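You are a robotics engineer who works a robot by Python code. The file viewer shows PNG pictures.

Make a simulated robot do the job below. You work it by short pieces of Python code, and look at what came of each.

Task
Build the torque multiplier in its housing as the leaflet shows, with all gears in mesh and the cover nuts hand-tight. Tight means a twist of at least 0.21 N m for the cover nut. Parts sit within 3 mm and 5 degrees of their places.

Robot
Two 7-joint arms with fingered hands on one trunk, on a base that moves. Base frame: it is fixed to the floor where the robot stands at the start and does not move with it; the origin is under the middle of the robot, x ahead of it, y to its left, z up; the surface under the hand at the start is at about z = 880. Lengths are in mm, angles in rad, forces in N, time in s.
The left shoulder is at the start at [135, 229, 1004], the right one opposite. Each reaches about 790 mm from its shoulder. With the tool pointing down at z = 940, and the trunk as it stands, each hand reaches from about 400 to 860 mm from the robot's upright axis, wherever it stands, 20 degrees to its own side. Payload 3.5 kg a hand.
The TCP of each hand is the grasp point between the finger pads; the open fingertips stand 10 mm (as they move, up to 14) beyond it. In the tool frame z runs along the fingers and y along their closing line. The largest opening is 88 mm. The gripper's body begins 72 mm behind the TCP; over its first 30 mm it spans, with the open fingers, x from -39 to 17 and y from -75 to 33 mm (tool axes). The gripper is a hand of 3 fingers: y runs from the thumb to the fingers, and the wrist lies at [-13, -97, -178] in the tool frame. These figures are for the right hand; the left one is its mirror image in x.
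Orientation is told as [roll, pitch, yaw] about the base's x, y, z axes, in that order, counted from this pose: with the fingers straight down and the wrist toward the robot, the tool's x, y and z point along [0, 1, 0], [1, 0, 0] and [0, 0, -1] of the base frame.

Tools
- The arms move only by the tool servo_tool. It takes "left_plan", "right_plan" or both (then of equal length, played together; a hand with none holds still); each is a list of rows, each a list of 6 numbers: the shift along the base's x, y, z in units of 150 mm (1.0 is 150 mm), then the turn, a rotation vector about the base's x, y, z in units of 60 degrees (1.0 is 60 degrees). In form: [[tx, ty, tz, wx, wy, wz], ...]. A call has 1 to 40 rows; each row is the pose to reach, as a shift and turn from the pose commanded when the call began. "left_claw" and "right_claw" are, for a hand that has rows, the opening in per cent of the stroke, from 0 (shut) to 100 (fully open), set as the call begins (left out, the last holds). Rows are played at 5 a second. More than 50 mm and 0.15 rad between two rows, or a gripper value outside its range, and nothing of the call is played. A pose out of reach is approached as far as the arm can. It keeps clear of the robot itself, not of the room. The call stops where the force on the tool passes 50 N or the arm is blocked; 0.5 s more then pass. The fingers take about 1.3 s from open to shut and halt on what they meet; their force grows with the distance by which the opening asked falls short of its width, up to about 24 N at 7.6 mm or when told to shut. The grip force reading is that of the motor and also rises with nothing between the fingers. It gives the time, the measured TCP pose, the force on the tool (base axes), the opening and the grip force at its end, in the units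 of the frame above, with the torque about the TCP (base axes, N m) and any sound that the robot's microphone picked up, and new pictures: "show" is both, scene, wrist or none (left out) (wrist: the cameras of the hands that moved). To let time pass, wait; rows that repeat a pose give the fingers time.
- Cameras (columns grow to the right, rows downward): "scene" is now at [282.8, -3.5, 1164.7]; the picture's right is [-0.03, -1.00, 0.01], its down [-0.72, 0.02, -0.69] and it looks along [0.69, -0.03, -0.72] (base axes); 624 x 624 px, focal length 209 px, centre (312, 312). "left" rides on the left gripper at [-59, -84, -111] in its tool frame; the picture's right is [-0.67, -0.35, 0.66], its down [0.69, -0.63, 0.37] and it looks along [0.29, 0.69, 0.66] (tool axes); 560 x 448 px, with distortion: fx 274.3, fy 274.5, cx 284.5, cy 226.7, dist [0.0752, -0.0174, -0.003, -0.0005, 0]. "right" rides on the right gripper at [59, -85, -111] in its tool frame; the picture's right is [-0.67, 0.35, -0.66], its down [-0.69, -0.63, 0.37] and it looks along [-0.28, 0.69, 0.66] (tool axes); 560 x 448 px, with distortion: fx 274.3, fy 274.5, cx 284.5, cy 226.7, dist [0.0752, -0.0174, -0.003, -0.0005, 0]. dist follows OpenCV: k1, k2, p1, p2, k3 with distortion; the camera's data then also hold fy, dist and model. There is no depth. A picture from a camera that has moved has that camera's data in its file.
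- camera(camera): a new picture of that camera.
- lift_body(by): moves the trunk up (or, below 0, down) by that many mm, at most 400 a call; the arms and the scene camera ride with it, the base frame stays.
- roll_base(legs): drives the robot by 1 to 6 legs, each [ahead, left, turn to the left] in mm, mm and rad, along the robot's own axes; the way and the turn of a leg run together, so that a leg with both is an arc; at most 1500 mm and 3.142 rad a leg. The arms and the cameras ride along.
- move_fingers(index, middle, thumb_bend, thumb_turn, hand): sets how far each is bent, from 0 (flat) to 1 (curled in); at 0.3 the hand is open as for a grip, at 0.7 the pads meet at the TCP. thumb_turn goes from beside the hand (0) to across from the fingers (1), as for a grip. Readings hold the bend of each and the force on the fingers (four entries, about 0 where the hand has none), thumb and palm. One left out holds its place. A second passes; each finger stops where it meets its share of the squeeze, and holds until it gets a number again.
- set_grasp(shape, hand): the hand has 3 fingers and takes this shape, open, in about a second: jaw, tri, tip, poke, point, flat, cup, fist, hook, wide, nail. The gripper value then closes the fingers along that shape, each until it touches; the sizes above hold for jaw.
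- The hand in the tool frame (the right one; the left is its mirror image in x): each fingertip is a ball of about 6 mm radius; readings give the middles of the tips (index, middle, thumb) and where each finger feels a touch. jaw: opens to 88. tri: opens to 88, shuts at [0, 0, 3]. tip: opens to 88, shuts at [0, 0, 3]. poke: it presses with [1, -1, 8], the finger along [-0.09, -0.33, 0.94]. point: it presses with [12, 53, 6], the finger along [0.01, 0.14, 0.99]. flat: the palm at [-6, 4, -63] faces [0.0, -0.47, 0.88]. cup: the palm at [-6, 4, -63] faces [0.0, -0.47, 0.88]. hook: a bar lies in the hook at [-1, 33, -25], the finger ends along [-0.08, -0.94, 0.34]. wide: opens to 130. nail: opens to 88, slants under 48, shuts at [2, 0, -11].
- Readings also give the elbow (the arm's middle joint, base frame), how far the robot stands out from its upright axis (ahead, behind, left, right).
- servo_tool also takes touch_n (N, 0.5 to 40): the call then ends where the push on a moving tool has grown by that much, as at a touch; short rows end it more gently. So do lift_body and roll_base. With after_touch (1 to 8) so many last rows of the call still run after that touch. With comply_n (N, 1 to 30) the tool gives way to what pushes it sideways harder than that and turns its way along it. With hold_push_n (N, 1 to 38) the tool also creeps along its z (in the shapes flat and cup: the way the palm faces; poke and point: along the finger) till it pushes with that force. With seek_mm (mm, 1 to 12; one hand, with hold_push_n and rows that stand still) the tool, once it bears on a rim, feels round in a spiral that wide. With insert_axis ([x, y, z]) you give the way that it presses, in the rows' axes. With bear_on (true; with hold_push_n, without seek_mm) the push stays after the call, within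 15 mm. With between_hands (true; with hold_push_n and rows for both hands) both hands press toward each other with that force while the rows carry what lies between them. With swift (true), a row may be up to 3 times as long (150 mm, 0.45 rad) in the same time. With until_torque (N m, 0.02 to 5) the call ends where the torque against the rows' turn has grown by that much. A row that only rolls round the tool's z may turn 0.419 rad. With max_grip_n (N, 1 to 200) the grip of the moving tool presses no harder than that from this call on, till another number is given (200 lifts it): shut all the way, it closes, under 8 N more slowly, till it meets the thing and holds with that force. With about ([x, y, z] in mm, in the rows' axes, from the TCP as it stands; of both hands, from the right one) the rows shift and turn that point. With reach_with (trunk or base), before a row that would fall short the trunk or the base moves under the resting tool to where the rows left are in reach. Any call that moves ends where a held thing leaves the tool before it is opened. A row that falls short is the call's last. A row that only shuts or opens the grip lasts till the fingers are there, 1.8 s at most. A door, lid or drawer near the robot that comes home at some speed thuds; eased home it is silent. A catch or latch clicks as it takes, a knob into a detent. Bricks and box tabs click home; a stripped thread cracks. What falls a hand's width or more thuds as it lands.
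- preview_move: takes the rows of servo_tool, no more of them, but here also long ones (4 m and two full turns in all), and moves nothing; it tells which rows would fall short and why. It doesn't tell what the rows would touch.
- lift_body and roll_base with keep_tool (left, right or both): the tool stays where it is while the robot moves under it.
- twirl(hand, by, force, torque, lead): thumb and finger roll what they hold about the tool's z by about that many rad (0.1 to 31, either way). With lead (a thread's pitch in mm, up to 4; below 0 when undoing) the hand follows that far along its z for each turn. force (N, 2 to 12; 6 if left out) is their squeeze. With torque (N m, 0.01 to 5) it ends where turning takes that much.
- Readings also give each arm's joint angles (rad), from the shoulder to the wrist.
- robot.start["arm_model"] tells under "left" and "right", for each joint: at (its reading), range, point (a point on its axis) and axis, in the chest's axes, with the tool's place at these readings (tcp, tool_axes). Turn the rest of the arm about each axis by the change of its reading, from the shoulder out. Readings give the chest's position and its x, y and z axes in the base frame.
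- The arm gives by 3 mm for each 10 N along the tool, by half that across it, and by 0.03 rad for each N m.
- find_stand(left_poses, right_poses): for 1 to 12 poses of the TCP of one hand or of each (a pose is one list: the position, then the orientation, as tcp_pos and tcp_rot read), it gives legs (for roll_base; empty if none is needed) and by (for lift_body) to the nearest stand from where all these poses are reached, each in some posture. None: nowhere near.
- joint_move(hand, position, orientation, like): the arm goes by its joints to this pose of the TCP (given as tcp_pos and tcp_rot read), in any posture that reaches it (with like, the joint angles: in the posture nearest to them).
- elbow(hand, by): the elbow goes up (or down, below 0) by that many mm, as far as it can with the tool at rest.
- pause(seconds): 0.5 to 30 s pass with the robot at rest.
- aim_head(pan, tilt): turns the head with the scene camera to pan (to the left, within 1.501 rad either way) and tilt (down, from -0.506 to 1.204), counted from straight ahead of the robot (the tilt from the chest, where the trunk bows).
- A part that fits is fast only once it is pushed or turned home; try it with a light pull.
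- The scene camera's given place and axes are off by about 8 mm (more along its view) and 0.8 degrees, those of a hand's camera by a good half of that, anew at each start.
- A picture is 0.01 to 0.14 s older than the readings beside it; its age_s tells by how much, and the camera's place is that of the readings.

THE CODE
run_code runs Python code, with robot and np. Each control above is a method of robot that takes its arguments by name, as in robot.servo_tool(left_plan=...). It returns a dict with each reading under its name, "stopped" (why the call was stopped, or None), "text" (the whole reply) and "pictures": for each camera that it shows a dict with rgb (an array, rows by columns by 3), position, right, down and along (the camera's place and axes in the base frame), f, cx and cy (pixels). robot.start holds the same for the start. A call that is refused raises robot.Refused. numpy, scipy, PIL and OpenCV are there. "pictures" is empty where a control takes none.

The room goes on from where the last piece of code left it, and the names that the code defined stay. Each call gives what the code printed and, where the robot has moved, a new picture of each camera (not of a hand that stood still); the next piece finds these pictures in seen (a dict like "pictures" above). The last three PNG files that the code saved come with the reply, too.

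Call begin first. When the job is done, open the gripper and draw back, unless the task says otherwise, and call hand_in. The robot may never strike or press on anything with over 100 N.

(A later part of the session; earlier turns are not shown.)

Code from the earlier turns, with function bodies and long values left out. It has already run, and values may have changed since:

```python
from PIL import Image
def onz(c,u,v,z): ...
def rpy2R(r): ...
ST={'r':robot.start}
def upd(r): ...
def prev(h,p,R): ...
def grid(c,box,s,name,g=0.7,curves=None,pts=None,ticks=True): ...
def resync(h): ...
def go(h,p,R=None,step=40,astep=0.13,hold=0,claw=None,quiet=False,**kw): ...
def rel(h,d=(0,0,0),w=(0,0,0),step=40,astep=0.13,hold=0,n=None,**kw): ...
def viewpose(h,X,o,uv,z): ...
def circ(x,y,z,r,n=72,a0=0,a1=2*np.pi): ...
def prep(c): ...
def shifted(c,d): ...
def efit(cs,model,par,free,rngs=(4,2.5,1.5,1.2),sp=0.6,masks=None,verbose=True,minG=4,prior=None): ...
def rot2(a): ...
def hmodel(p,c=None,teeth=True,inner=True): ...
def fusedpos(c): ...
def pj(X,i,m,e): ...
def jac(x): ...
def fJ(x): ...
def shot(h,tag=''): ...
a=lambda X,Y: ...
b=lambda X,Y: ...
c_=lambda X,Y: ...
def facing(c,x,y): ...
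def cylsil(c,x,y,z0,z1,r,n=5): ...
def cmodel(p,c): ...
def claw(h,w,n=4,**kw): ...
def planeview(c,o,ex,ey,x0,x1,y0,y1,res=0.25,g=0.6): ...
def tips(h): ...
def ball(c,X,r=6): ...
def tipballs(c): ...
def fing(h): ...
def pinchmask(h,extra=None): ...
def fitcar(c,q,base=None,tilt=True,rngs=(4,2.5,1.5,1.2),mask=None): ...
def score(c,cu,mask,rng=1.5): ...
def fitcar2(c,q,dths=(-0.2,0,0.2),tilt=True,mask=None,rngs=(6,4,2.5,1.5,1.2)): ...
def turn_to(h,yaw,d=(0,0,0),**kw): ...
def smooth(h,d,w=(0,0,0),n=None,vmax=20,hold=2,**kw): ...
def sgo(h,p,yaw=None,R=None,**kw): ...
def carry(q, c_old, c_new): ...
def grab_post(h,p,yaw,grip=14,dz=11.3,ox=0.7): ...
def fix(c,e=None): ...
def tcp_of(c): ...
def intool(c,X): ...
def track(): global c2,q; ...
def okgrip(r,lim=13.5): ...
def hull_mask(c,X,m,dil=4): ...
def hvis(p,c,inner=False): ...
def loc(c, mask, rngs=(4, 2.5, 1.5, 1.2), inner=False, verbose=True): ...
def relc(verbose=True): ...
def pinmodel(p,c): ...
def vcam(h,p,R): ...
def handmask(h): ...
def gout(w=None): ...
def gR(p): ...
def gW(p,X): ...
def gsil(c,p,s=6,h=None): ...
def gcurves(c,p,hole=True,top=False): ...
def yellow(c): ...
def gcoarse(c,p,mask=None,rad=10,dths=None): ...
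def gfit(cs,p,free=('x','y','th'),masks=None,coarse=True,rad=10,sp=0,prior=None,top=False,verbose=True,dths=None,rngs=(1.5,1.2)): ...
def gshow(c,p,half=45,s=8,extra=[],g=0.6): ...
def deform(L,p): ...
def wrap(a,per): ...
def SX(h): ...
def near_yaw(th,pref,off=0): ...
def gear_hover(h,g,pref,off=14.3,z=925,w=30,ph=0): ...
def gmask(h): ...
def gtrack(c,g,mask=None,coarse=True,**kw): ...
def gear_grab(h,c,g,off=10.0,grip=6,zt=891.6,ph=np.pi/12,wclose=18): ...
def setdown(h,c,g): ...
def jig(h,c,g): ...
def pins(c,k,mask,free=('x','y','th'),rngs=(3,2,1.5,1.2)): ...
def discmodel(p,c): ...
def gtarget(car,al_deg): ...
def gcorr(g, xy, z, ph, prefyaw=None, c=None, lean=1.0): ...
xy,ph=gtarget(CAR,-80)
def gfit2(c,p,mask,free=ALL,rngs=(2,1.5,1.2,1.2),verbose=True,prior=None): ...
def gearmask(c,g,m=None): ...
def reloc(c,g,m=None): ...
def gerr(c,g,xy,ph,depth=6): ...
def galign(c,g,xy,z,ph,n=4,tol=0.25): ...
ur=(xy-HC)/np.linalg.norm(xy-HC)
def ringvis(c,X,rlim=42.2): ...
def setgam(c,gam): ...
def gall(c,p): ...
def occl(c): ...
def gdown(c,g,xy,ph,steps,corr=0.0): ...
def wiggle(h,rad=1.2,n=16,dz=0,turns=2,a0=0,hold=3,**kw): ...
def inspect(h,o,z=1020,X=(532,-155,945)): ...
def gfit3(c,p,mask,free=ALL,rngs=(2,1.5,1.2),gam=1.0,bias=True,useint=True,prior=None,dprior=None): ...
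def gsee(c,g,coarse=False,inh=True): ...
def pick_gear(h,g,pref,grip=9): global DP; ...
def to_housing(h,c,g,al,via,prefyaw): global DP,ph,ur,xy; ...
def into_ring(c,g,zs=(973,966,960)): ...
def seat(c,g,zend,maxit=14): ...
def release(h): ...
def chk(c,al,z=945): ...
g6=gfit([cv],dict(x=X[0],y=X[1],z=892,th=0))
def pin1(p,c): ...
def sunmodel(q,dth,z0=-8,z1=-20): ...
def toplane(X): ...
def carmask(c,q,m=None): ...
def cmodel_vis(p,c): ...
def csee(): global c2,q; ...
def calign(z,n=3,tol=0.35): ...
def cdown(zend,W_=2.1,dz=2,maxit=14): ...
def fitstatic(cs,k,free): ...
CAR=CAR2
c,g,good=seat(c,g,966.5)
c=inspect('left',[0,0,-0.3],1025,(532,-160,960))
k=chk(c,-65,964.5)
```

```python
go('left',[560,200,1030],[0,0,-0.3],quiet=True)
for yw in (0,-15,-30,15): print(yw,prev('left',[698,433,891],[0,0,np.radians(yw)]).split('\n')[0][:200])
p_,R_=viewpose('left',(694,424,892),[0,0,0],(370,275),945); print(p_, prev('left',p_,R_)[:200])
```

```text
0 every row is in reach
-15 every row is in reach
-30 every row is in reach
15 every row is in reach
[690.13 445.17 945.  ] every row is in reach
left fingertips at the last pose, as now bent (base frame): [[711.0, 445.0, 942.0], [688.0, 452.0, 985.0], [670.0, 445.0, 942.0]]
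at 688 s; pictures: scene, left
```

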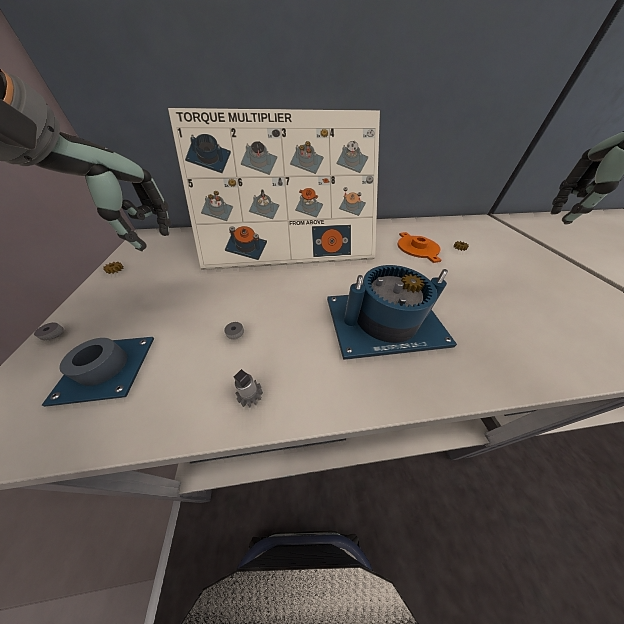

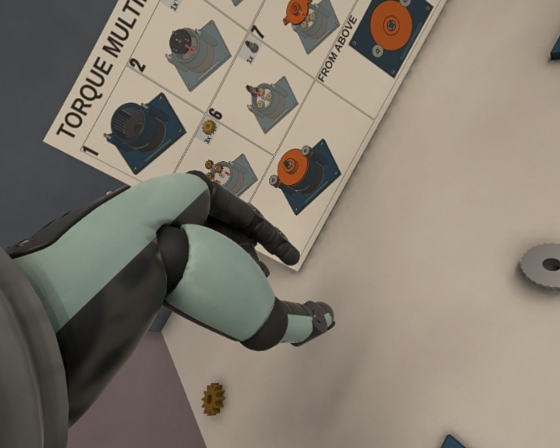

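```python
go('left',[640,400,1010],[0,0,0],quiet=True); go('left',p_,R_,hold=2,quiet=True); c=shot('left')
gA=gfit([c],dict(x=694,y=424,z=892,th=0),masks=[handmask('left')],rad=16)
c1,g1_=pick_gear('left',gA,0)
Image.fromarray(gshow(c1,g1_)).save('a.png')
```

```text
gear sc 178 pos [694.65 431.76 892.  ] th -12.7 tilt [0. 0.] tool [-13.13   3.68  53.05]
yaw 2.328662100694049 every row is in reach
   gear sc 150 pos [695.79 431.91 892.  ] th -12.7 tilt [0. 0.] tool [-9.66  0.56 32.78]
   gear sc 90 pos [694.52 431.1  892.02] th -12.6 tilt [0. 0.] tool [-10.46  -0.91   0.81]
  tips [[0.2, 22.8, 3.3], [6.9, -3.3, -39.6], [-0.5, -22.7, 2.9]] ff [0.0, 0.0, 0.0, 0.1, 0.0, 0.0] w 33.2 gf 0.1 meanF [-0.34, 0.18, 0.09]
   gear sc 86 pos [694.54 430.55 891.94] th -12.5 tilt [0. 0.] tool [-9.94 -0.35 -1.24]
  tips [[-0.3, 17.0, 2.8], [7.2, -2.3, -47.2], [-0.2, -15.5, 3.0]] ff [4.5, 0.0, 0.1, 0.0, 4.5, 0.0] w 19.9 gf 4.0 meanF [-0.04, 0.02, 0.06]
   gear sc 85 pos [695.13 429.81 891.9 ] th -11.1 tilt [0. 0.] tool [-10.63   0.21  -1.24]
at 698 s; pictures: scene, left, a.png
```

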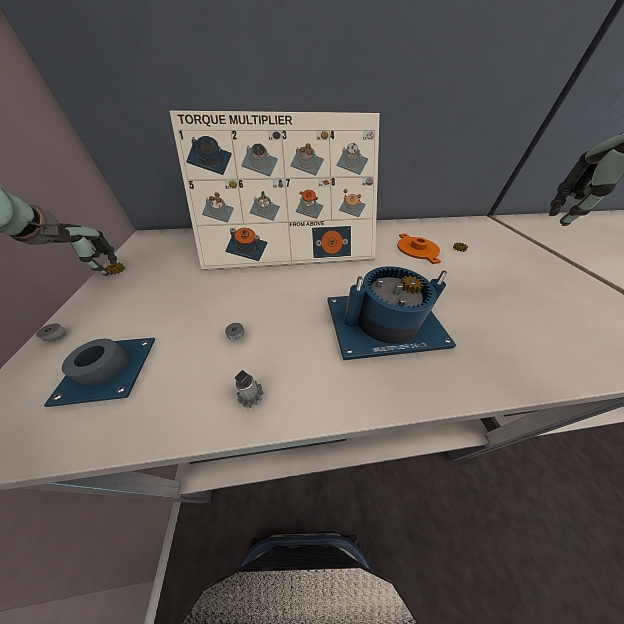

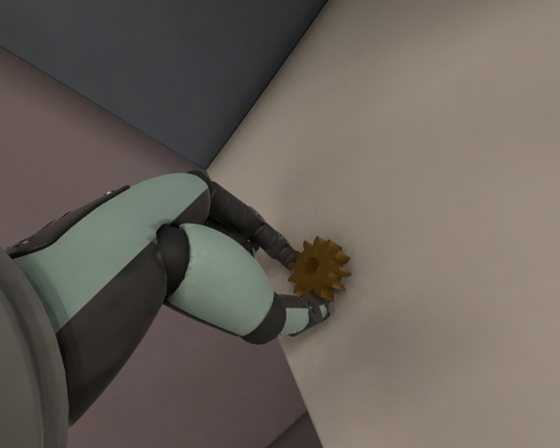

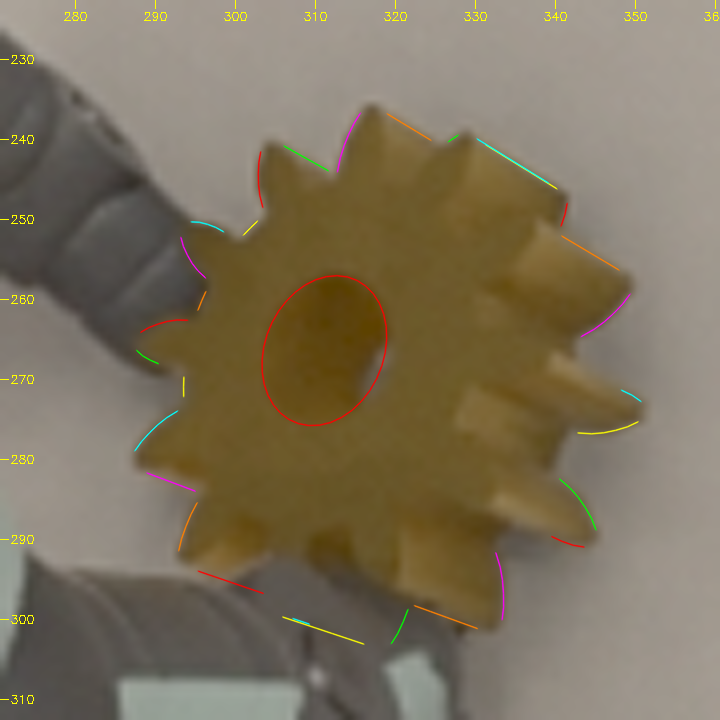

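```python
smooth('left',[0,0,12],vmax=6,quiet=True); c,g=gsee(c1,g1_,True,False); fing('left'); print(g['z'],np.degrees([g['tx'],g['ty']]),g['dist'])
c,g=to_housing('left',c,g,175,[540,20,1025,-80],-103)
Image.fromarray(gshow(c,g,70,6,[circ(*xy,964.4,4.6)])).save('a.png')
```

```text
tips [[-0.3, 17.0, 2.8], [7.2, -2.3, -47.2], [-0.2, -15.5, 3.0]] ff [4.5, 0.0, 0.1, 0.1, 4.5, 0.0] w 19.9 gf 4.0 meanF [0.12, -0.19, -1.02]
903.0968217615678 [5.37 0.14] 148.31840231677975
[ 502.35 -152.39] 179.48613199686386
[ -10.84    0.87 -105.77] every row is in reach
  tips [[-0.1, 16.3, 2.8], [7.4, -0.8, -49.2], [0.3, -15.9, 2.0]] ff [10.0, 0.1, 0.0, 0.0, 9.9, 0.0] w 20.4 gf 8.5 meanF [-0.07, 0.14, -0.8]
  err xy [-0.9  -2.53] ztop 986.94 ph 0.2 tilt [ 0.4 -2.7] | tool [-10.49   0.13   0.81] n 157 0.13 dl 0.17 F [-0.07, 0.14, -0.8] ff 10.0 9.9
  err xy [0.32 0.53] ztop 982.66 ph -0.1 tilt [0.1 0.5] | tool [-10.92  -0.68  -0.23] n 125 0.14 dl -0.04 F [0.04, 0.16, -0.84] ff 10.1 10.1
at 714 s; pictures: scene, left, a.png
```

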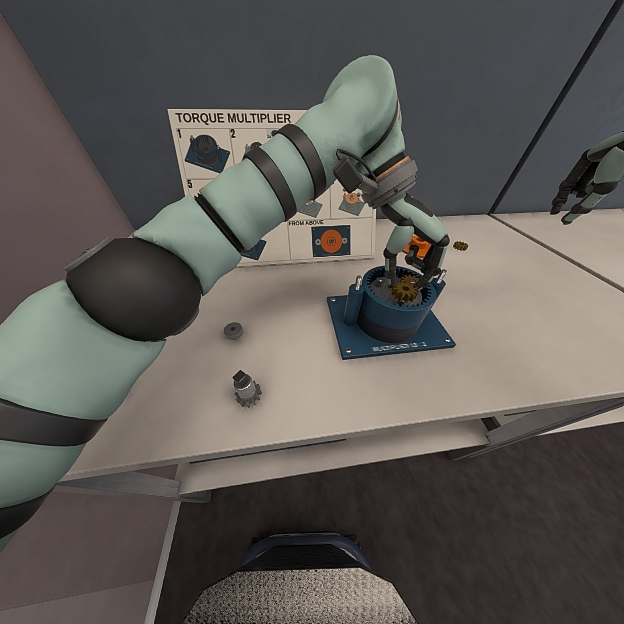

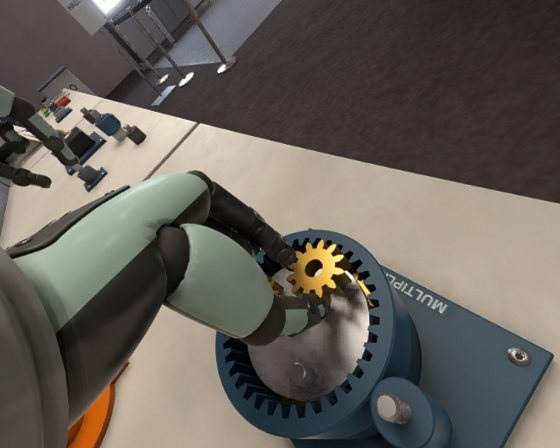

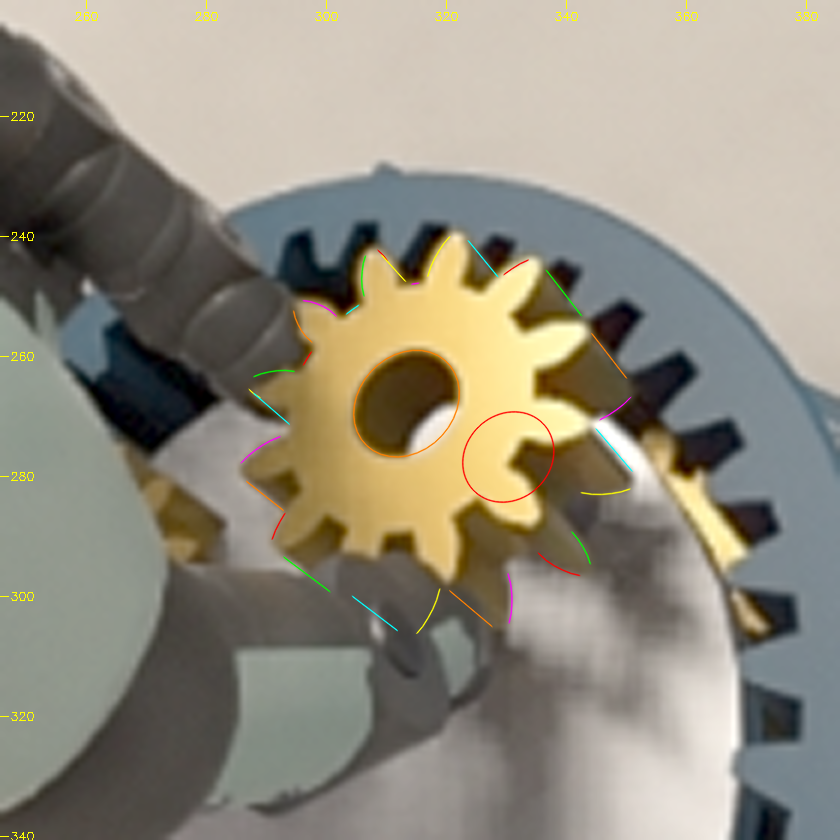

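```python
d_=np.linalg.norm(c['p']+c['R']@np.array([-10.6,0.0,0.6])-c['position']); print(d_,g['dist']); DP=(d_,0.3)
c,g=gsee(c,g); gerr(c,g,xy-3*ur,ph)
c,g,good=into_ring(c,g,zs=(978.0,)); print(good)
Image.fromarray(gshow(c,g,70,6,[circ(*xy,964.4,4.6)])).save('a.png')
```

```text
147.99844099002155 146.8812366077683
  err xy [ 0.3  -0.07] ztop 981.83 ph -0.0 tilt [-0.1  0.4] | tool [-10.6   -0.11   0.55] n 124 0.14 dl 0.05 F [0.04, 0.16, -0.84] ff 10.1 10.1
  err xy [-0.06 -0.42] ztop 977.57 ph 0.1 tilt [0.1 0. ] | tool [-10.6   -0.1    0.52] n 141 0.13 dl 0.2 F [-0.15, -0.2, -0.37] ff 10.1 10.0
  err xy [0.51 0.11] ztop 977.93 ph -0.0 tilt [-0.   0.1] | tool [-10.6   -0.1    0.52] n 138 0.12 dl 0.15 F [0.1, 0.04, -0.61] ff 10.2 10.0
  err xy [-0.52  0.06] ztop 977.19 ph 0.1 tilt [-0.1  0.1] | tool [-10.58  -0.06   0.58] n 146 0.14 dl 0.11 F [-0.03, -0.23, -0.5] ff 10.0 10.0
  err xy [ 0.19 -0.37] ztop 977.66 ph 0.0 tilt [-0.   0.2] | tool [-10.59  -0.08   0.55] n 140 0.14 dl 0.15 F [-0.29, -0.03, -0.72] ff 10.1 10.0
True
at 718 s; pictures: scene, left, a.png
```

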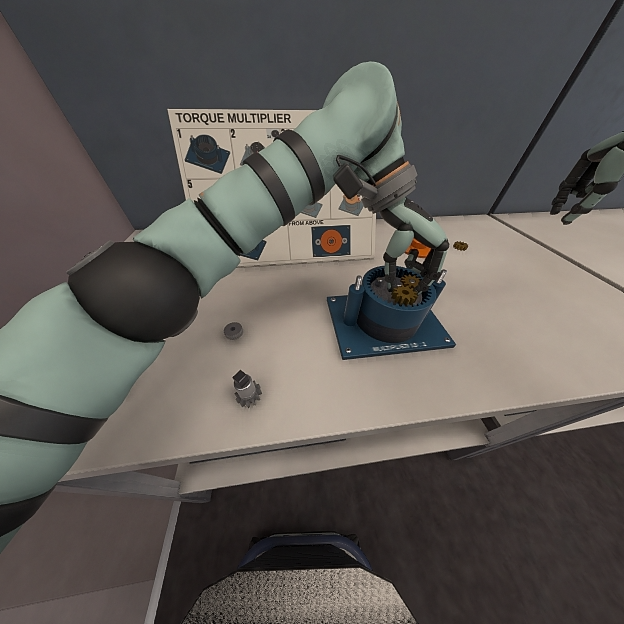

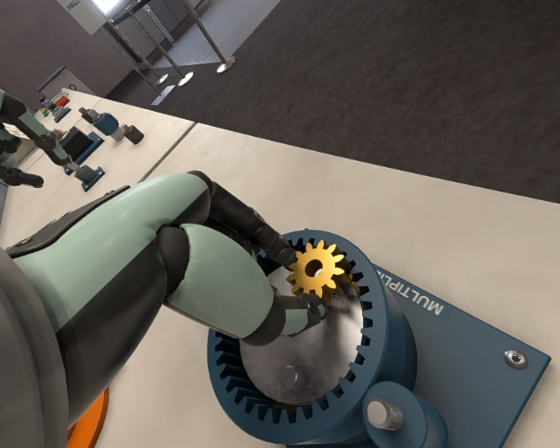

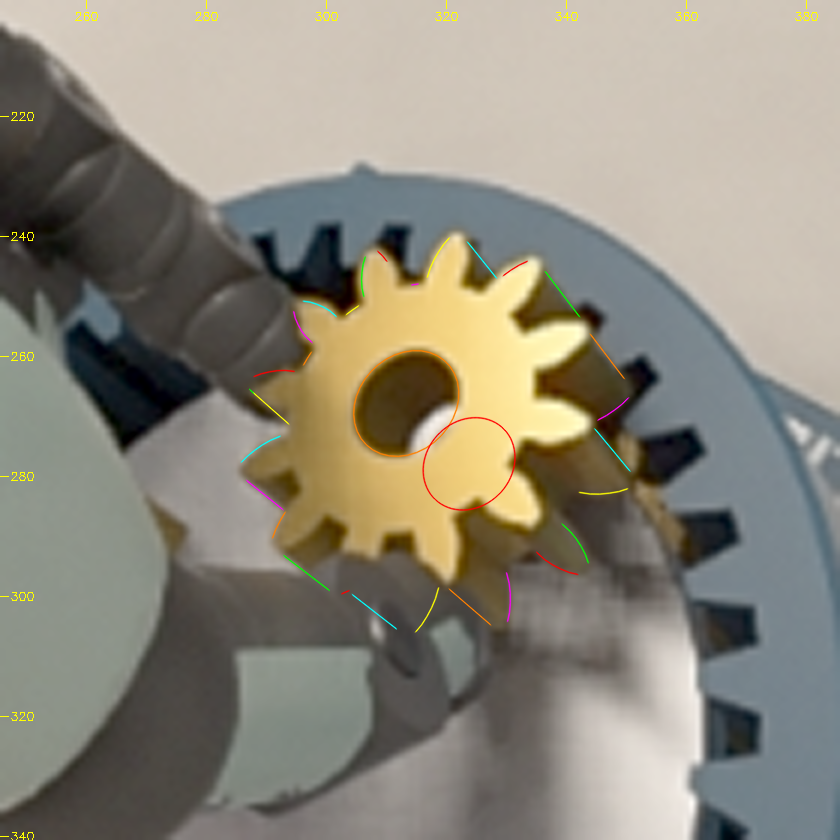

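```python
c,g,good=seat(c,g,966.2); print(good)
Image.fromarray(gshow(c,g,70,6,[circ(*xy,964.4,4.6)])).save('a.png')
```

```text
err xy [ 0.07 -0.3 ] ztop 975.47 ph 1.3 tilt [0.3 0.6] | tool [-10.89  -0.09   0.68] n 143 0.11 dl 0.21 F [-0.13, 0.26, -0.75] ff 9.5 9.6
  err xy [-0.18  0.39] ztop 973.88 ph 1.3 tilt [0.4 0.6] | tool [-10.91  -0.16   0.64] n 128 0.12 dl 0.14 F [-0.12, 0.08, -0.69] ff 9.4 9.4
  err xy [0.38 0.44] ztop 972.53 ph -0.2 tilt [-0.2  2.7] | tool [-10.51  -0.32   0.58] n 127 0.12 dl 0.13 F [-0.42, -0.18, -0.42] ff 9.9 9.3
  err xy [0.06 0.79] ztop 969.92 ph -0.3 tilt [-0.3 -0.2] | tool [-10.5   -0.48   0.69] n 114 0.09 dl 0.13 F [-0.3, -0.35, -0.6] ff 9.8 9.4
  err xy [0.05 0.31] ztop 968.79 ph -0.5 tilt [-0.6 -0.4] | tool [-10.56  -0.54   0.74] n 117 0.11 dl 0.22 F [-0.49, 0.15, -0.7] ff 9.5 9.7
  err xy [-0.05  0.54] ztop 966.92 ph 1.2 tilt [-0.1 -0.4] | tool [-10.95  -0.31   0.66] n 119 0.1 dl 0.19 F [-0.42, -0.04, -0.64] ff 9.9 9.5
True
at 726 s; pictures: scene, left, a.png
```

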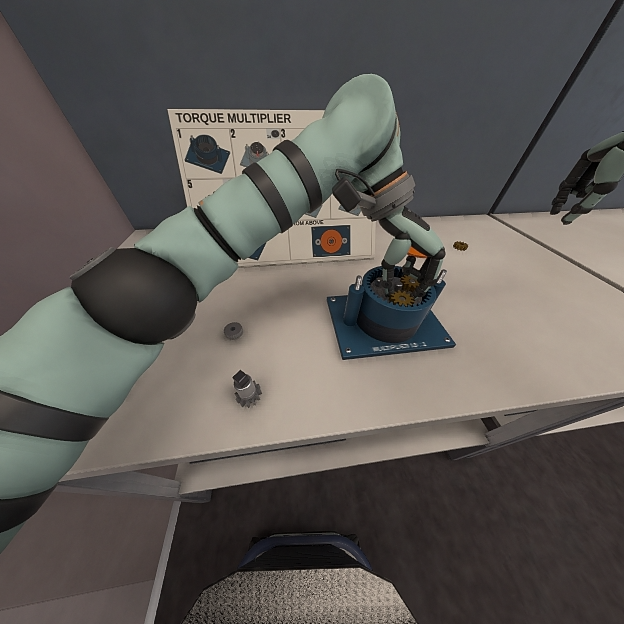

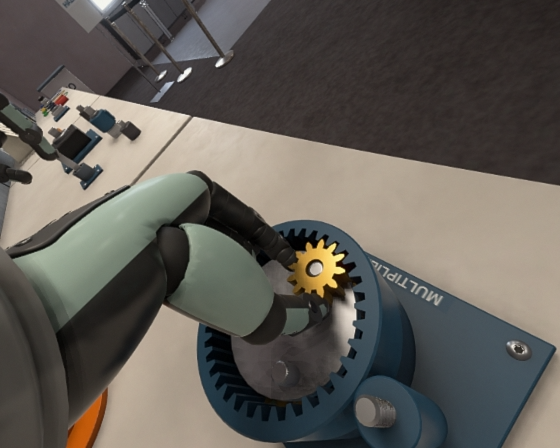

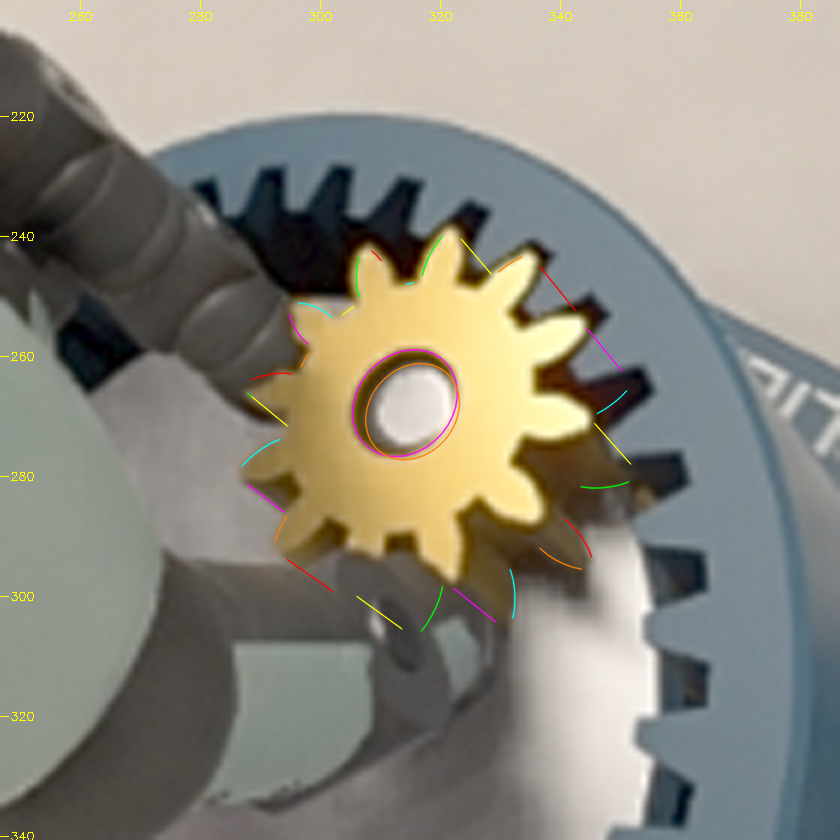

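```python
rel('left',[0,-0.2,-1.0],hold=2,quiet=True,touch_n=2.5)
release('left'); DP=None
c=inspect('left',[0,0,-0.9],1025,(528,-160,960)); k=chk(c,-65,964.5); k=chk(c,175,964.5)
grid(c,(320,150,500,330),5,'a.png',curves=[circ(*gtarget(CAR,a)[0],964.4,4.6) for a in(-65,55,175)]+[circ(CAR['x'],CAR['y'],969.4,5.6),circ(CAR['x'],CAR['y'],952.5,40)])
for yw in (-15,-30,-45,0,15,30): print(yw,prev('right',[798.9-9.8*np.sin(np.radians(-yw)),-434-9.8*np.cos(np.radians(yw)),891.6],[0,0,np.radians(yw)]).split('\n')[0][:400])
```

```text
tips [[-0.4, 20.2, 3.1], [7.6, -2.8, -39.7], [0.2, -21.5, 3.3]] ff [0.0, 0.0, 0.1, 0.0, 0.1, 0.0] w 28.1 gf 0.0 meanF [-0.01, -0.08, -0.03]
-65 [ -0.44   0.18 964.91] ph -0.6 tilt [-0.7  -1.01] 264 0.14
175 [ -1.16   1.06 967.13] ph 0.0 tilt [-0.21 -0.16] 244 0.13
-15 right hand would fall short: row 6, 7 (row 6: joint 7 at its end (1 is at the shoulder); short by 26.0 mm and 0.017 rad; the last pose is in reach with the trunk moved by -50.0 mm; with reach_with the robot looks for a place from which the rows are in reach)
-30 right hand would fall short: row 7 (row 7: joint 7 at its end (1 is at the shoulder); short by 11.0 mm and 0.017 rad; the last pose is in reach with the trunk moved by -50.0 mm; with reach_with the robot looks for a place from which the rows are in reach)
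-45 right hand would fall short: row 7 (row 7: the arm is stretched; short by 11.0 mm and 0.017 rad; the last pose is in reach with the trunk moved by -50.0 mm; with reach_with the robot looks for a place from which the rows are in reach)
0 right hand would fall short: row 3, 4, 5, 6, 7 (row 3: joint 7 at its end (1 is at the shoulder); short by 6.0 mm and 0.0 rad; no clear posture reaches the last pose from here; it does with the base 100.0 mm ahead and 0.0 to the left; it does with the tool turned by [0.0, -0.524, 0.0] rad about the base axes; with reach_with the robot looks for a place from which the rows are in reach)
15 right hand would fall short: row 2, 3, 4, 5, 6, 7 (row 2: joint 7 at its end (1 is at the shoulder); short by 8.0 mm and 0.017 rad; no clear posture reaches the last pose from here; it does with the base 100.0 mm ahead and 0.0 to the left; it does with the tool turned by [-0.262, -0.454, 0.0] rad about the base axes; with reach_with the robot looks for a place from which the rows are in reach)
30 right hand would fall short: row 2, 3, 4, 5, 6, 7 (row 2: joint 7 at its end (1 is at the shoulder); short by 25.0 mm and 0.087 rad; no clear posture reaches the last pose from here; it does with the base 200.0 mm ahead and 0.0 to the left; with reach_with the robot looks for a place from which the rows are in reach)
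at 737 s; pictures: scene, left, a.png
```

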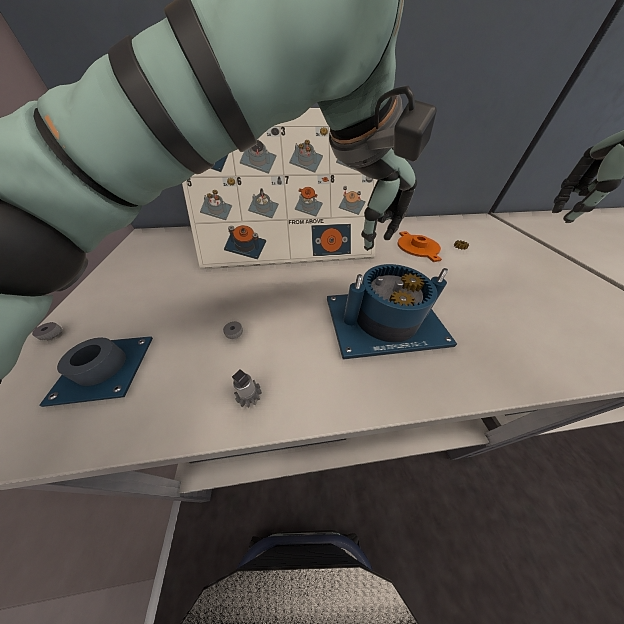

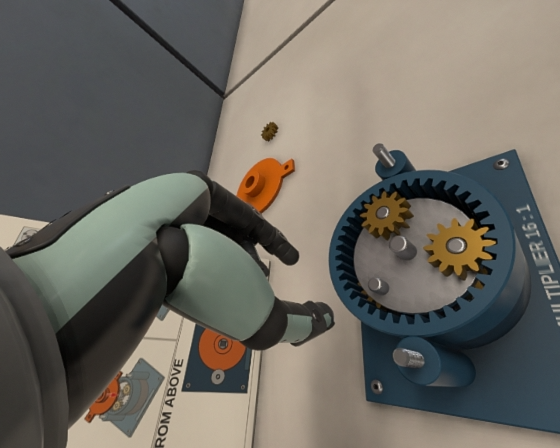

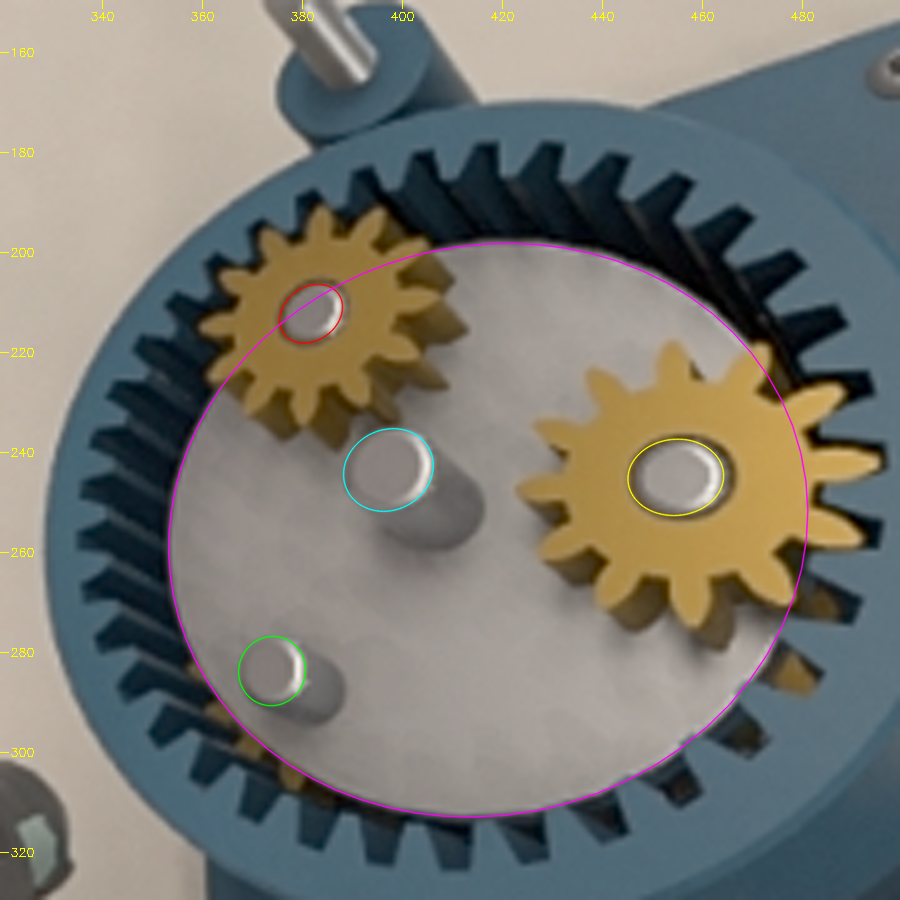

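```python
go('left',[560,200,1080],[0,0,-0.3],quiet=True)
go('right',[640,-420,1070],[0,0,-0.5],quiet=True)
print(ST['r']['text'])
r=upd(robot.lift_body(by=-50,touch_n=10)); resync('left'); resync('right'); print(r['text'])
```

```text
clock: 740.3
left_tcp_pos: [559.7, 200.3, 1080.0]
left_tcp_rot: [-0.001, -0.002, -0.302]
left_force: [0.9, -0.1, -0.9]
left_moment: [-0.02, 0.02, 0.02]
left_gripper_width: 28.1
left_gripper_force: 0.1
left_shape: tip
left_bend: [0.56, 0.93, 0.58, 1.0]
left_finger forces: [0.0, 0.0, 0.0, 0.0, 0.1, 0.1]
left_fingertips: [[-0.4, 20.2, 3.1], [7.6, -2.8, -39.7], [0.2, -21.5, 3.3]]
left_joint angles: [2.169, 1.386, -1.021, 1.765, 2.26, -1.874, 1.246]
left_elbow: [319.9, 444.8, 1115.1]
right_tcp_pos: [639.9, -420.7, 1070.3]
right_tcp_rot: [0.003, 0.003, -0.494]
right_force: [-0.6, -0.5, 0.4]
right_moment: [-0.03, 0.01, -0.01]
right_gripper_width: 21.0
right_gripper_force: 0.1
right_shape: tip
right_bend: [0.6, 0.93, 0.6, 1.0]
right_finger forces: [0.0, 0.0, 0.0, 0.0, 0.0, 0.0]
right_fingertips: [[0.0, 17.3, 2.5], [-6.7, -2.5, -40.6], [0.3, -16.2, 1.3]]
right_joint angles: [2.461, 1.482, -1.658, 1.307, -2.213, 1.794, -2.915]
right_elbow: [287.7, -453.3, 1140.2]
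right joints allow a turn about the tool's z of: [1.396, -0.175]
trunk travel left (down, up): [-84.0, 371.0]
robot x, y, heading: [-2.3, -1.5, 0.002]
stands out: [678.0, 243.0, 513.0, 524.0]
chest position: [82.2, -0.3, 987.3]
chest axes: [[0.9329, -0.0001, -0.3602], [0.0001, 1.0, 0.0002], [0.3602, -0.0002, 0.9329]]
head pan, tilt: [-0.037, 0.435]
clock: 744.2
left_tcp_pos: [559.7, 200.7, 1029.6]
left_tcp_rot: [-0.001, 0.002, -0.293]
left_force: [-0.3, 0.3, 0.3]
left_moment: [0.01, 0.03, -0.04]
left_gripper_width: 28.1
left_gripper_force: 0.2
left_shape: tip
left_bend: [0.56, 0.93, 0.58, 1.0]
left_finger forces: [0.0, 0.0, 0.1, 0.0, 0.1, 0.0]
left_fingertips: [[-0.4, 20.2, 3.1], [7.6, -2.8, -39.7], [0.2, -21.5, 3.3]]
left_joint angles: [2.313, 1.431, -1.0, 1.819, 2.34, -1.97, 1.346]
left_elbow: [338.0, 446.1, 1055.9]
right_tcp_pos: [640.9, -421.7, 1019.9]
right_tcp_rot: [0.001, 0.003, -0.501]
right_force: [0.9, 0.5, 0.3]
right_moment: [-0.04, 0.0, -0.02]
right_gripper_width: 21.0
right_gripper_force: 0.0
right_shape: tip
right_bend: [0.6, 0.93, 0.6, 1.0]
right_finger forces: [0.0, 0.0, 0.1, 0.1, 0.0, 0.0]
right_fingertips: [[0.0, 17.3, 2.5], [-6.7, -2.5, -40.6], [0.3, -16.2, 1.3]]
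right_joint angles: [2.464, 1.562, -1.435, 1.401, -2.396, 1.99, -2.993]
right_elbow: [305.7, -465.7, 1061.3]
trunk travel left (down, up): [-34.0, 421.0]
robot x, y, heading: [-2.3, -1.5, 0.002]
stands out: [678.0, 248.0, 517.0, 534.0]
chest position: [108.3, -0.1, 928.1]
chest axes: [[0.8937, 0.0001, -0.4486], [0.0, 1.0, 0.0003], [0.4486, -0.0003, 0.8937]]
head pan, tilt: [-0.037, 0.435]
at 744 s; pictures: scene, right, left
```

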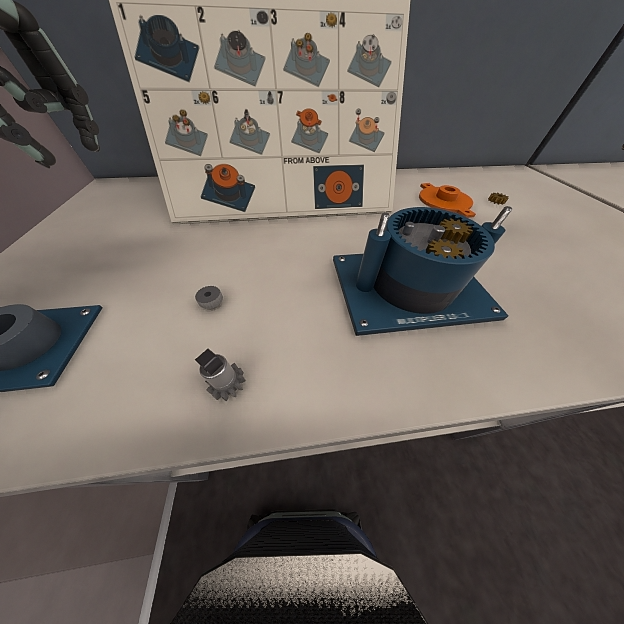

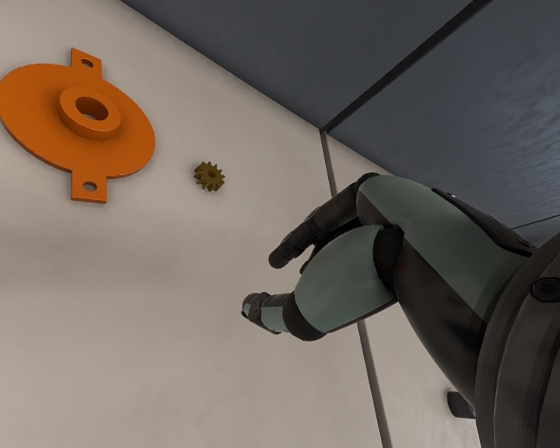

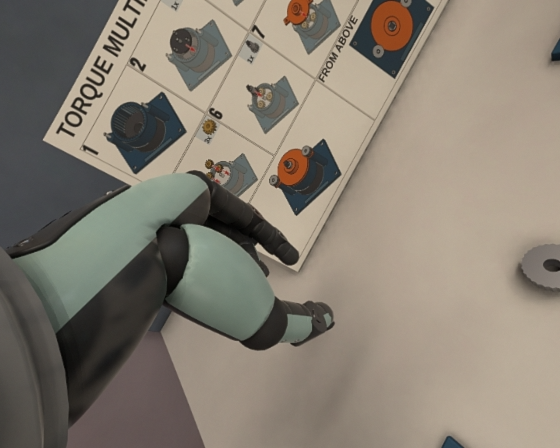

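```python
VC2=shot('right')
for yw in (-28.3,-58.3,-88): 
    R=rpy2R([0,0,np.radians(yw)]); p=np.array([798.9,-434,891.6])+SX('right')*9.8*R[:,0]
    for z in (891.6,955,1000): print(yw,z,p.round(),prev('right',[p[0],p[1],z],R).split('\n')[0][:300])
print([j['range'] for j in robot.start['arm_model']['right']['joints']] if 'joints' in robot.start['arm_model']['right'] else robot.start['arm_model']['right'])
```

```text
-28.3 891.6 [ 794. -443.  892.] every row is in reach
-28.3 955 [ 794. -443.  892.] right hand would fall short: row 4, 5 (row 4: joint 7 at its end (1 is at the shoulder); short by 7.0 mm and 0.0 rad; no clear posture reaches the last pose from here; it does with the base 100.0 mm ahead and 0.0 to the left; it does with the tool turned by [-0.122, -0.227, 0.0] rad about the base a
-28.3 1000 [ 794. -443.  892.] right hand would fall short: row 3, 4 (row 3: joint 7 at its end (1 is at the shoulder); short by 25.0 mm and 0.0 rad; no clear posture reaches the last pose from here; it does with the base 100.0 mm ahead and 0.0 to the left; it does with the tool turned by [0.157, -0.506, 0.0] rad about the base a
-58.3 891.6 [ 791. -439.  892.] every row is in reach
-58.3 955 [ 791. -439.  892.] right hand would fall short: row 5 (row 5: the arm is stretched; short by 22.0 mm and 0.07 rad; no clear posture reaches the last pose from here; it does with the base 100.0 mm ahead and 0.0 to the left; it does with the tool turned by [0.279, -0.436, 0.0] rad about the base axes; with reach_with th
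-58.3 1000 [ 791. -439.  892.] right hand would fall short: row 4 (row 4: joint 7 at its end (1 is at the shoulder); short by 35.0 mm and 0.105 rad; no clear posture reaches the last pose from here; it does with the base 100.0 mm ahead and 0.0 to the left; it does with the tool turned by [-0.122, -0.506, 0.0] rad about the base a
-88 891.6 [ 789. -434.  892.] right hand would fall short: row 7, 8 (row 7: the arm is stretched; short by 13.0 mm and 0.07 rad; no clear posture reaches the last pose from here; it does with the base 100.0 mm ahead and 0.0 to the left; it does with the tool turned by [0.017, -0.524, 0.0] rad about the base axes; with reach_with
-88 955 [ 789. -434.  892.] right hand would fall short: row 6, 7, 8 (row 6: the arm is stretched; short by 5.0 mm and 0.017 rad; no clear posture reaches the last pose from here; it does with the base 200.0 mm ahead and 0.0 to the left; with reach_with the robot looks for a place from which the rows are in reach)
-88 1000 [ 789. -434.  892.] right hand would fall short: row 6, 7, 8 (row 6: the arm is stretched; short by 14.0 mm and 0.105 rad; no clear posture reaches the last pose from here; it does with the base 200.0 mm ahead and 0.0 to the left; with reach_with the robot looks for a place from which the rows are in reach)
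{'at': [2.96863, 1.16309, -1.32697, 1.65614, -2.141, 2.50158, -2.92762], 'range': [[-1.15192, 2.96706], [-0.40143, 2.56563], [-2.56563, 2.56563], [0.03491, 2.51327], [-2.86234, 2.86234], [-2.86234, 2.86234], [-3.00197, 3.00197]], 'point': [[35.9, -173.2, 0.1], [39.2, -228.9, 37.9], [49.0, -277.4, 113.5], [68.7, -366.7, 305.6], [60.3, -300.3, 374.4], [36.6, -130.7, 466.5], [83.5, -130.7, 437.6]], 'axis': [[-0.0011, -0.9554, 0.2953], [0.9857, -0.0507, -0.1606], [0.1087, -0.5369, 0.8366], [-0.9876, -0.1541, 0.0294], [-0.122, 0.8722, 0.4737], [0.3287, 0.8467, -0.4184], [0.8516, 0.0011, -0.5242]], 'slides': [False, False, False, False, False, False, False], 'tcp': [191.7, -117.8, 336.2], 'tool_axes': [[-0.001, 1.0, 0.0004], [0.9312, 0.0008, 0.3646], [0.3646, 0.0008, -0.9312]]}
at 744 s; pictures: scene
```

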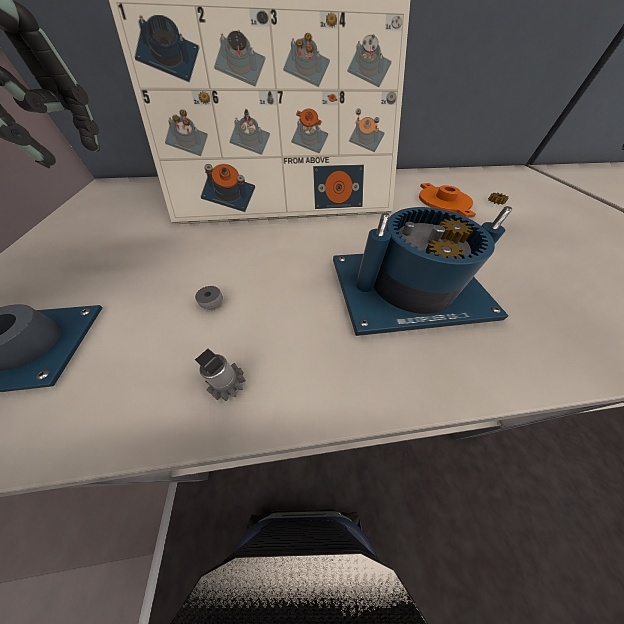

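```python
R=rpy2R([0,0,np.radians(-28.3)]); p=np.array([798.9,-434,891.6])+SX('right')*9.8*R[:,0]
for dp in ([0,0,33],[8,-3,33],[8,-3,0],[15,-5,0]): print(dp,prev('right',p+dp,R).split('\n')[0][:200])
cs_=robot.camera(camera='scene')['pictures']['scene']
for uv in ((312,451),(100,479),(550,416)): print(onz(cs_,*uv,880))
print(cs_['position'])
```

```text
[0, 0, 33] right hand would fall short: row 5 (row 5: joint 7 at its end (1 is at the shoulder); short by 18.0 mm and 0.0 rad; another posture of the arm reaches the last pose; with reach_with the robot looks fo
[8, -3, 33] right hand would fall short: row 5 (row 5: joint 7 at its end (1 is at the shoulder); short by 32.0 mm and 0.0 rad; no clear posture reaches the last pose from here; it does with the base 100.0 mm ahe
[8, -3, 0] right hand would fall short: row 6 (row 6: joint 7 at its end (1 is at the shoulder); short by 11.0 mm and 0.0 rad; another posture of the arm reaches the last pose; with reach_with the robot looks fo
[15, -5, 0] right hand would fall short: row 6 (row 6: joint 7 at its end (1 is at the shoulder); short by 23.0 mm and 0.0 rad; no clear posture reaches the last pose from here; it does with the base 100.0 mm ahe
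[343.11  -7.95 880.  ]
[330.14 155.73 880.  ]
[ 363.44 -229.61  880.  ]
[ 325.7   -4.1 1088.5]
at 744 s; pictures: scene
```

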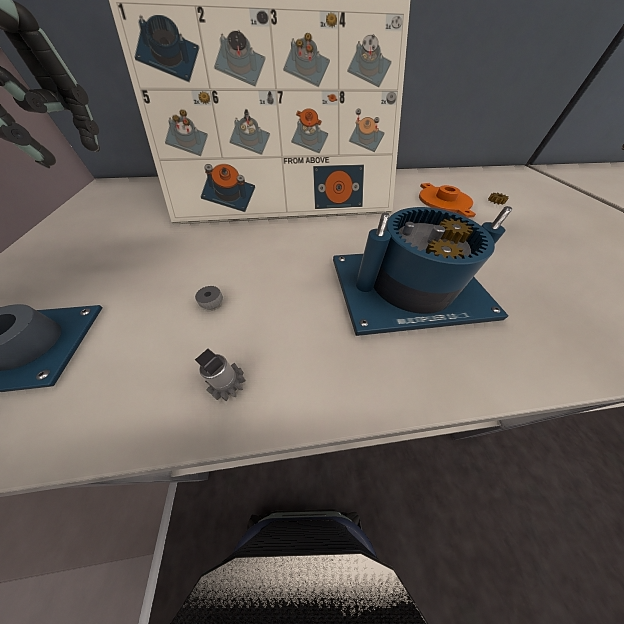

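```python
r=upd(robot.lift_body(by=50)); resync('left'); resync('right')
go('left',[490,280,1060],[0,0,-0.2],quiet=True); go('right',[580,-420,1040],[0,0,-0.6],quiet=True)
r=upd(robot.roll_base(legs=[[70,0,0]])); resync('left'); resync('right'); print(r['text'])
R=rpy2R([0,0,np.radians(-28.3)]); p=np.array([798.9,-434,891.6])+SX('right')*9.8*R[:,0]
for dp in ([0,0,63],[8,-3,33],[8,-3,0],[15,-5,0]): print(dp,prev('right',p+dp,R).split('\n')[0][:200])
R=rpy2R([0,0,np.radians(-58.3)])
for dp in ([0,0,63],[8,-3,33],[8,-3,0],[15,-5,0]): print(dp,prev('right',p+dp,R).split('\n')[0][:200])
```

```text
clock: 749.0
left_tcp_pos: [556.4, 279.0, 1062.6]
left_tcp_rot: [0.004, -0.01, -0.205]
left_force: [0.0, -0.4, 0.4]
left_moment: [0.02, -0.02, -0.02]
left_gripper_width: 28.1
left_gripper_force: 0.1
left_shape: tip
left_bend: [0.56, 0.93, 0.58, 1.0]
left_finger forces: [0.1, 0.0, 0.0, 0.0, 0.0, 0.1]
left_fingertips: [[-0.4, 20.2, 3.1], [7.6, -2.8, -39.7], [0.2, -21.5, 3.3]]
left_joint angles: [2.093, 1.763, -0.967, 2.04, 2.356, -1.82, 1.232]
left_elbow: [297.9, 502.5, 1100.8]
right_tcp_pos: [645.8, -419.5, 1041.6]
right_tcp_rot: [-0.003, 0.0, -0.599]
right_force: [-0.8, -0.4, 0.4]
right_moment: [0.04, -0.02, 0.0]
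right_gripper_width: 21.0
right_gripper_force: 0.1
right_shape: tip
right_bend: [0.6, 0.93, 0.6, 1.0]
right_finger forces: [0.0, 0.0, 0.0, 0.1, 0.0, 0.1]
right_fingertips: [[0.0, 17.3, 2.5], [-6.7, -2.5, -40.6], [0.3, -16.2, 1.3]]
right_joint angles: [2.262, 1.682, -1.4, 1.679, -2.409, 1.991, -2.772]
right_elbow: [316.0, -493.2, 1110.6]
trunk travel left (down, up): [-84.0, 370.0]
robot x, y, heading: [67.4, 0.8, 0.002]
stands out: [612.0, 245.0, 571.0, 561.0]
chest position: [150.5, 0.7, 989.8]
chest axes: [[0.9349, 0.0, -0.355], [0.0001, 1.0, 0.0001], [0.355, -0.0002, 0.9349]]
head pan, tilt: [-0.037, 0.435]
[0, 0, 63] every row is in reach
[8, -3, 33] every row is in reach
[8, -3, 0] every row is in reach
[15, -5, 0] every row is in reach
[0, 0, 63] every row is in reach
[8, -3, 33] every row is in reach
[8, -3, 0] every row is in reach
[15, -5, 0] every row is in reach
at 749 s; pictures: scene, right, left
```

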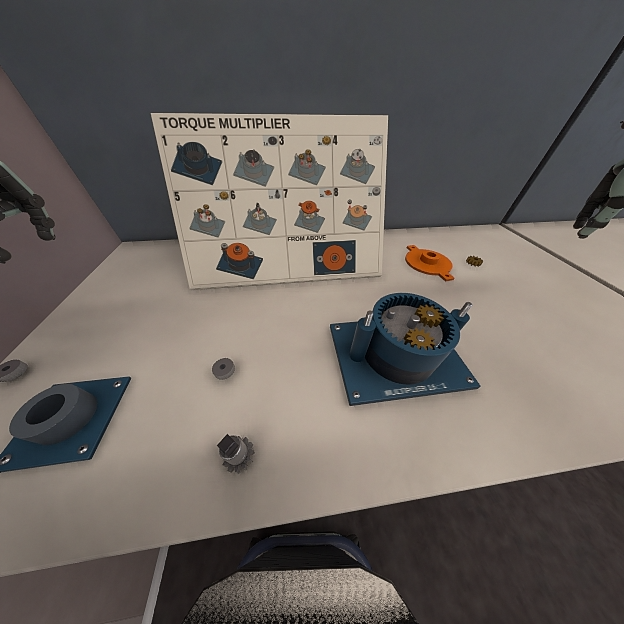

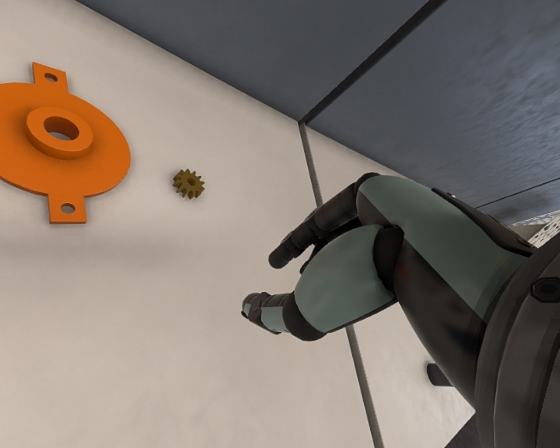

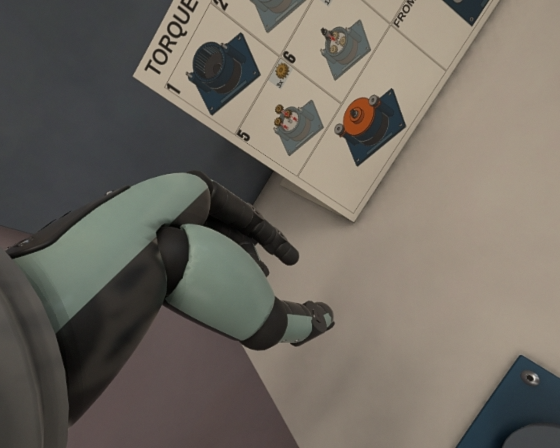

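```python
VC3=shot('right')
g6b=gfit([VC3],g6,masks=[handmask('right')],rad=8)
c1,g1_=pick_gear('right',g6b,-30)
Image.fromarray(gshow(c1,g1_)).save('a.png')
```

```text
gear sc 172 pos [ 797.68 -433.7   892.  ] th -13.4 tilt [0. 0.] tool [ 75.16 134.75 149.44]
yaw -28.397450479592443 every row is in reach
   gear sc 163 pos [ 797.83 -433.78  892.  ] th -13.3 tilt [0. 0.] tool [10.75 -0.45 33.51]
   gear sc 84 pos [ 798.78 -433.51  892.32] th -13.4 tilt [0. 0.] tool [8.69 0.37 0.75]
  tips [[-0.3, 22.1, 2.9], [-6.7, -2.5, -40.6], [0.3, -24.9, 1.8]] ff [0.0, 0.0, 0.1, 0.0, 0.0, 0.0] w 32.1 gf 0.1 meanF [-0.34, -0.2, -0.13]
   gear sc 82 pos [ 797.52 -433.1   891.72] th -13.5 tilt [0. 0.] tool [10.26 -0.05 -0.6 ]
  tips [[0.4, 16.3, 2.8], [-6.4, -2.0, -47.3], [-0.2, -16.5, 1.4]] ff [4.5, 0.0, 0.0, 0.0, 4.5, 0.0] w 19.8 gf 4.2 meanF [0.07, -0.11, -0.1]
   gear sc 80 pos [ 797.08 -432.96  891.6 ] th -13.9 tilt [0. 0.] tool [10.17 -0.51 -0.54]
at 758 s; pictures: scene, right, a.png
```

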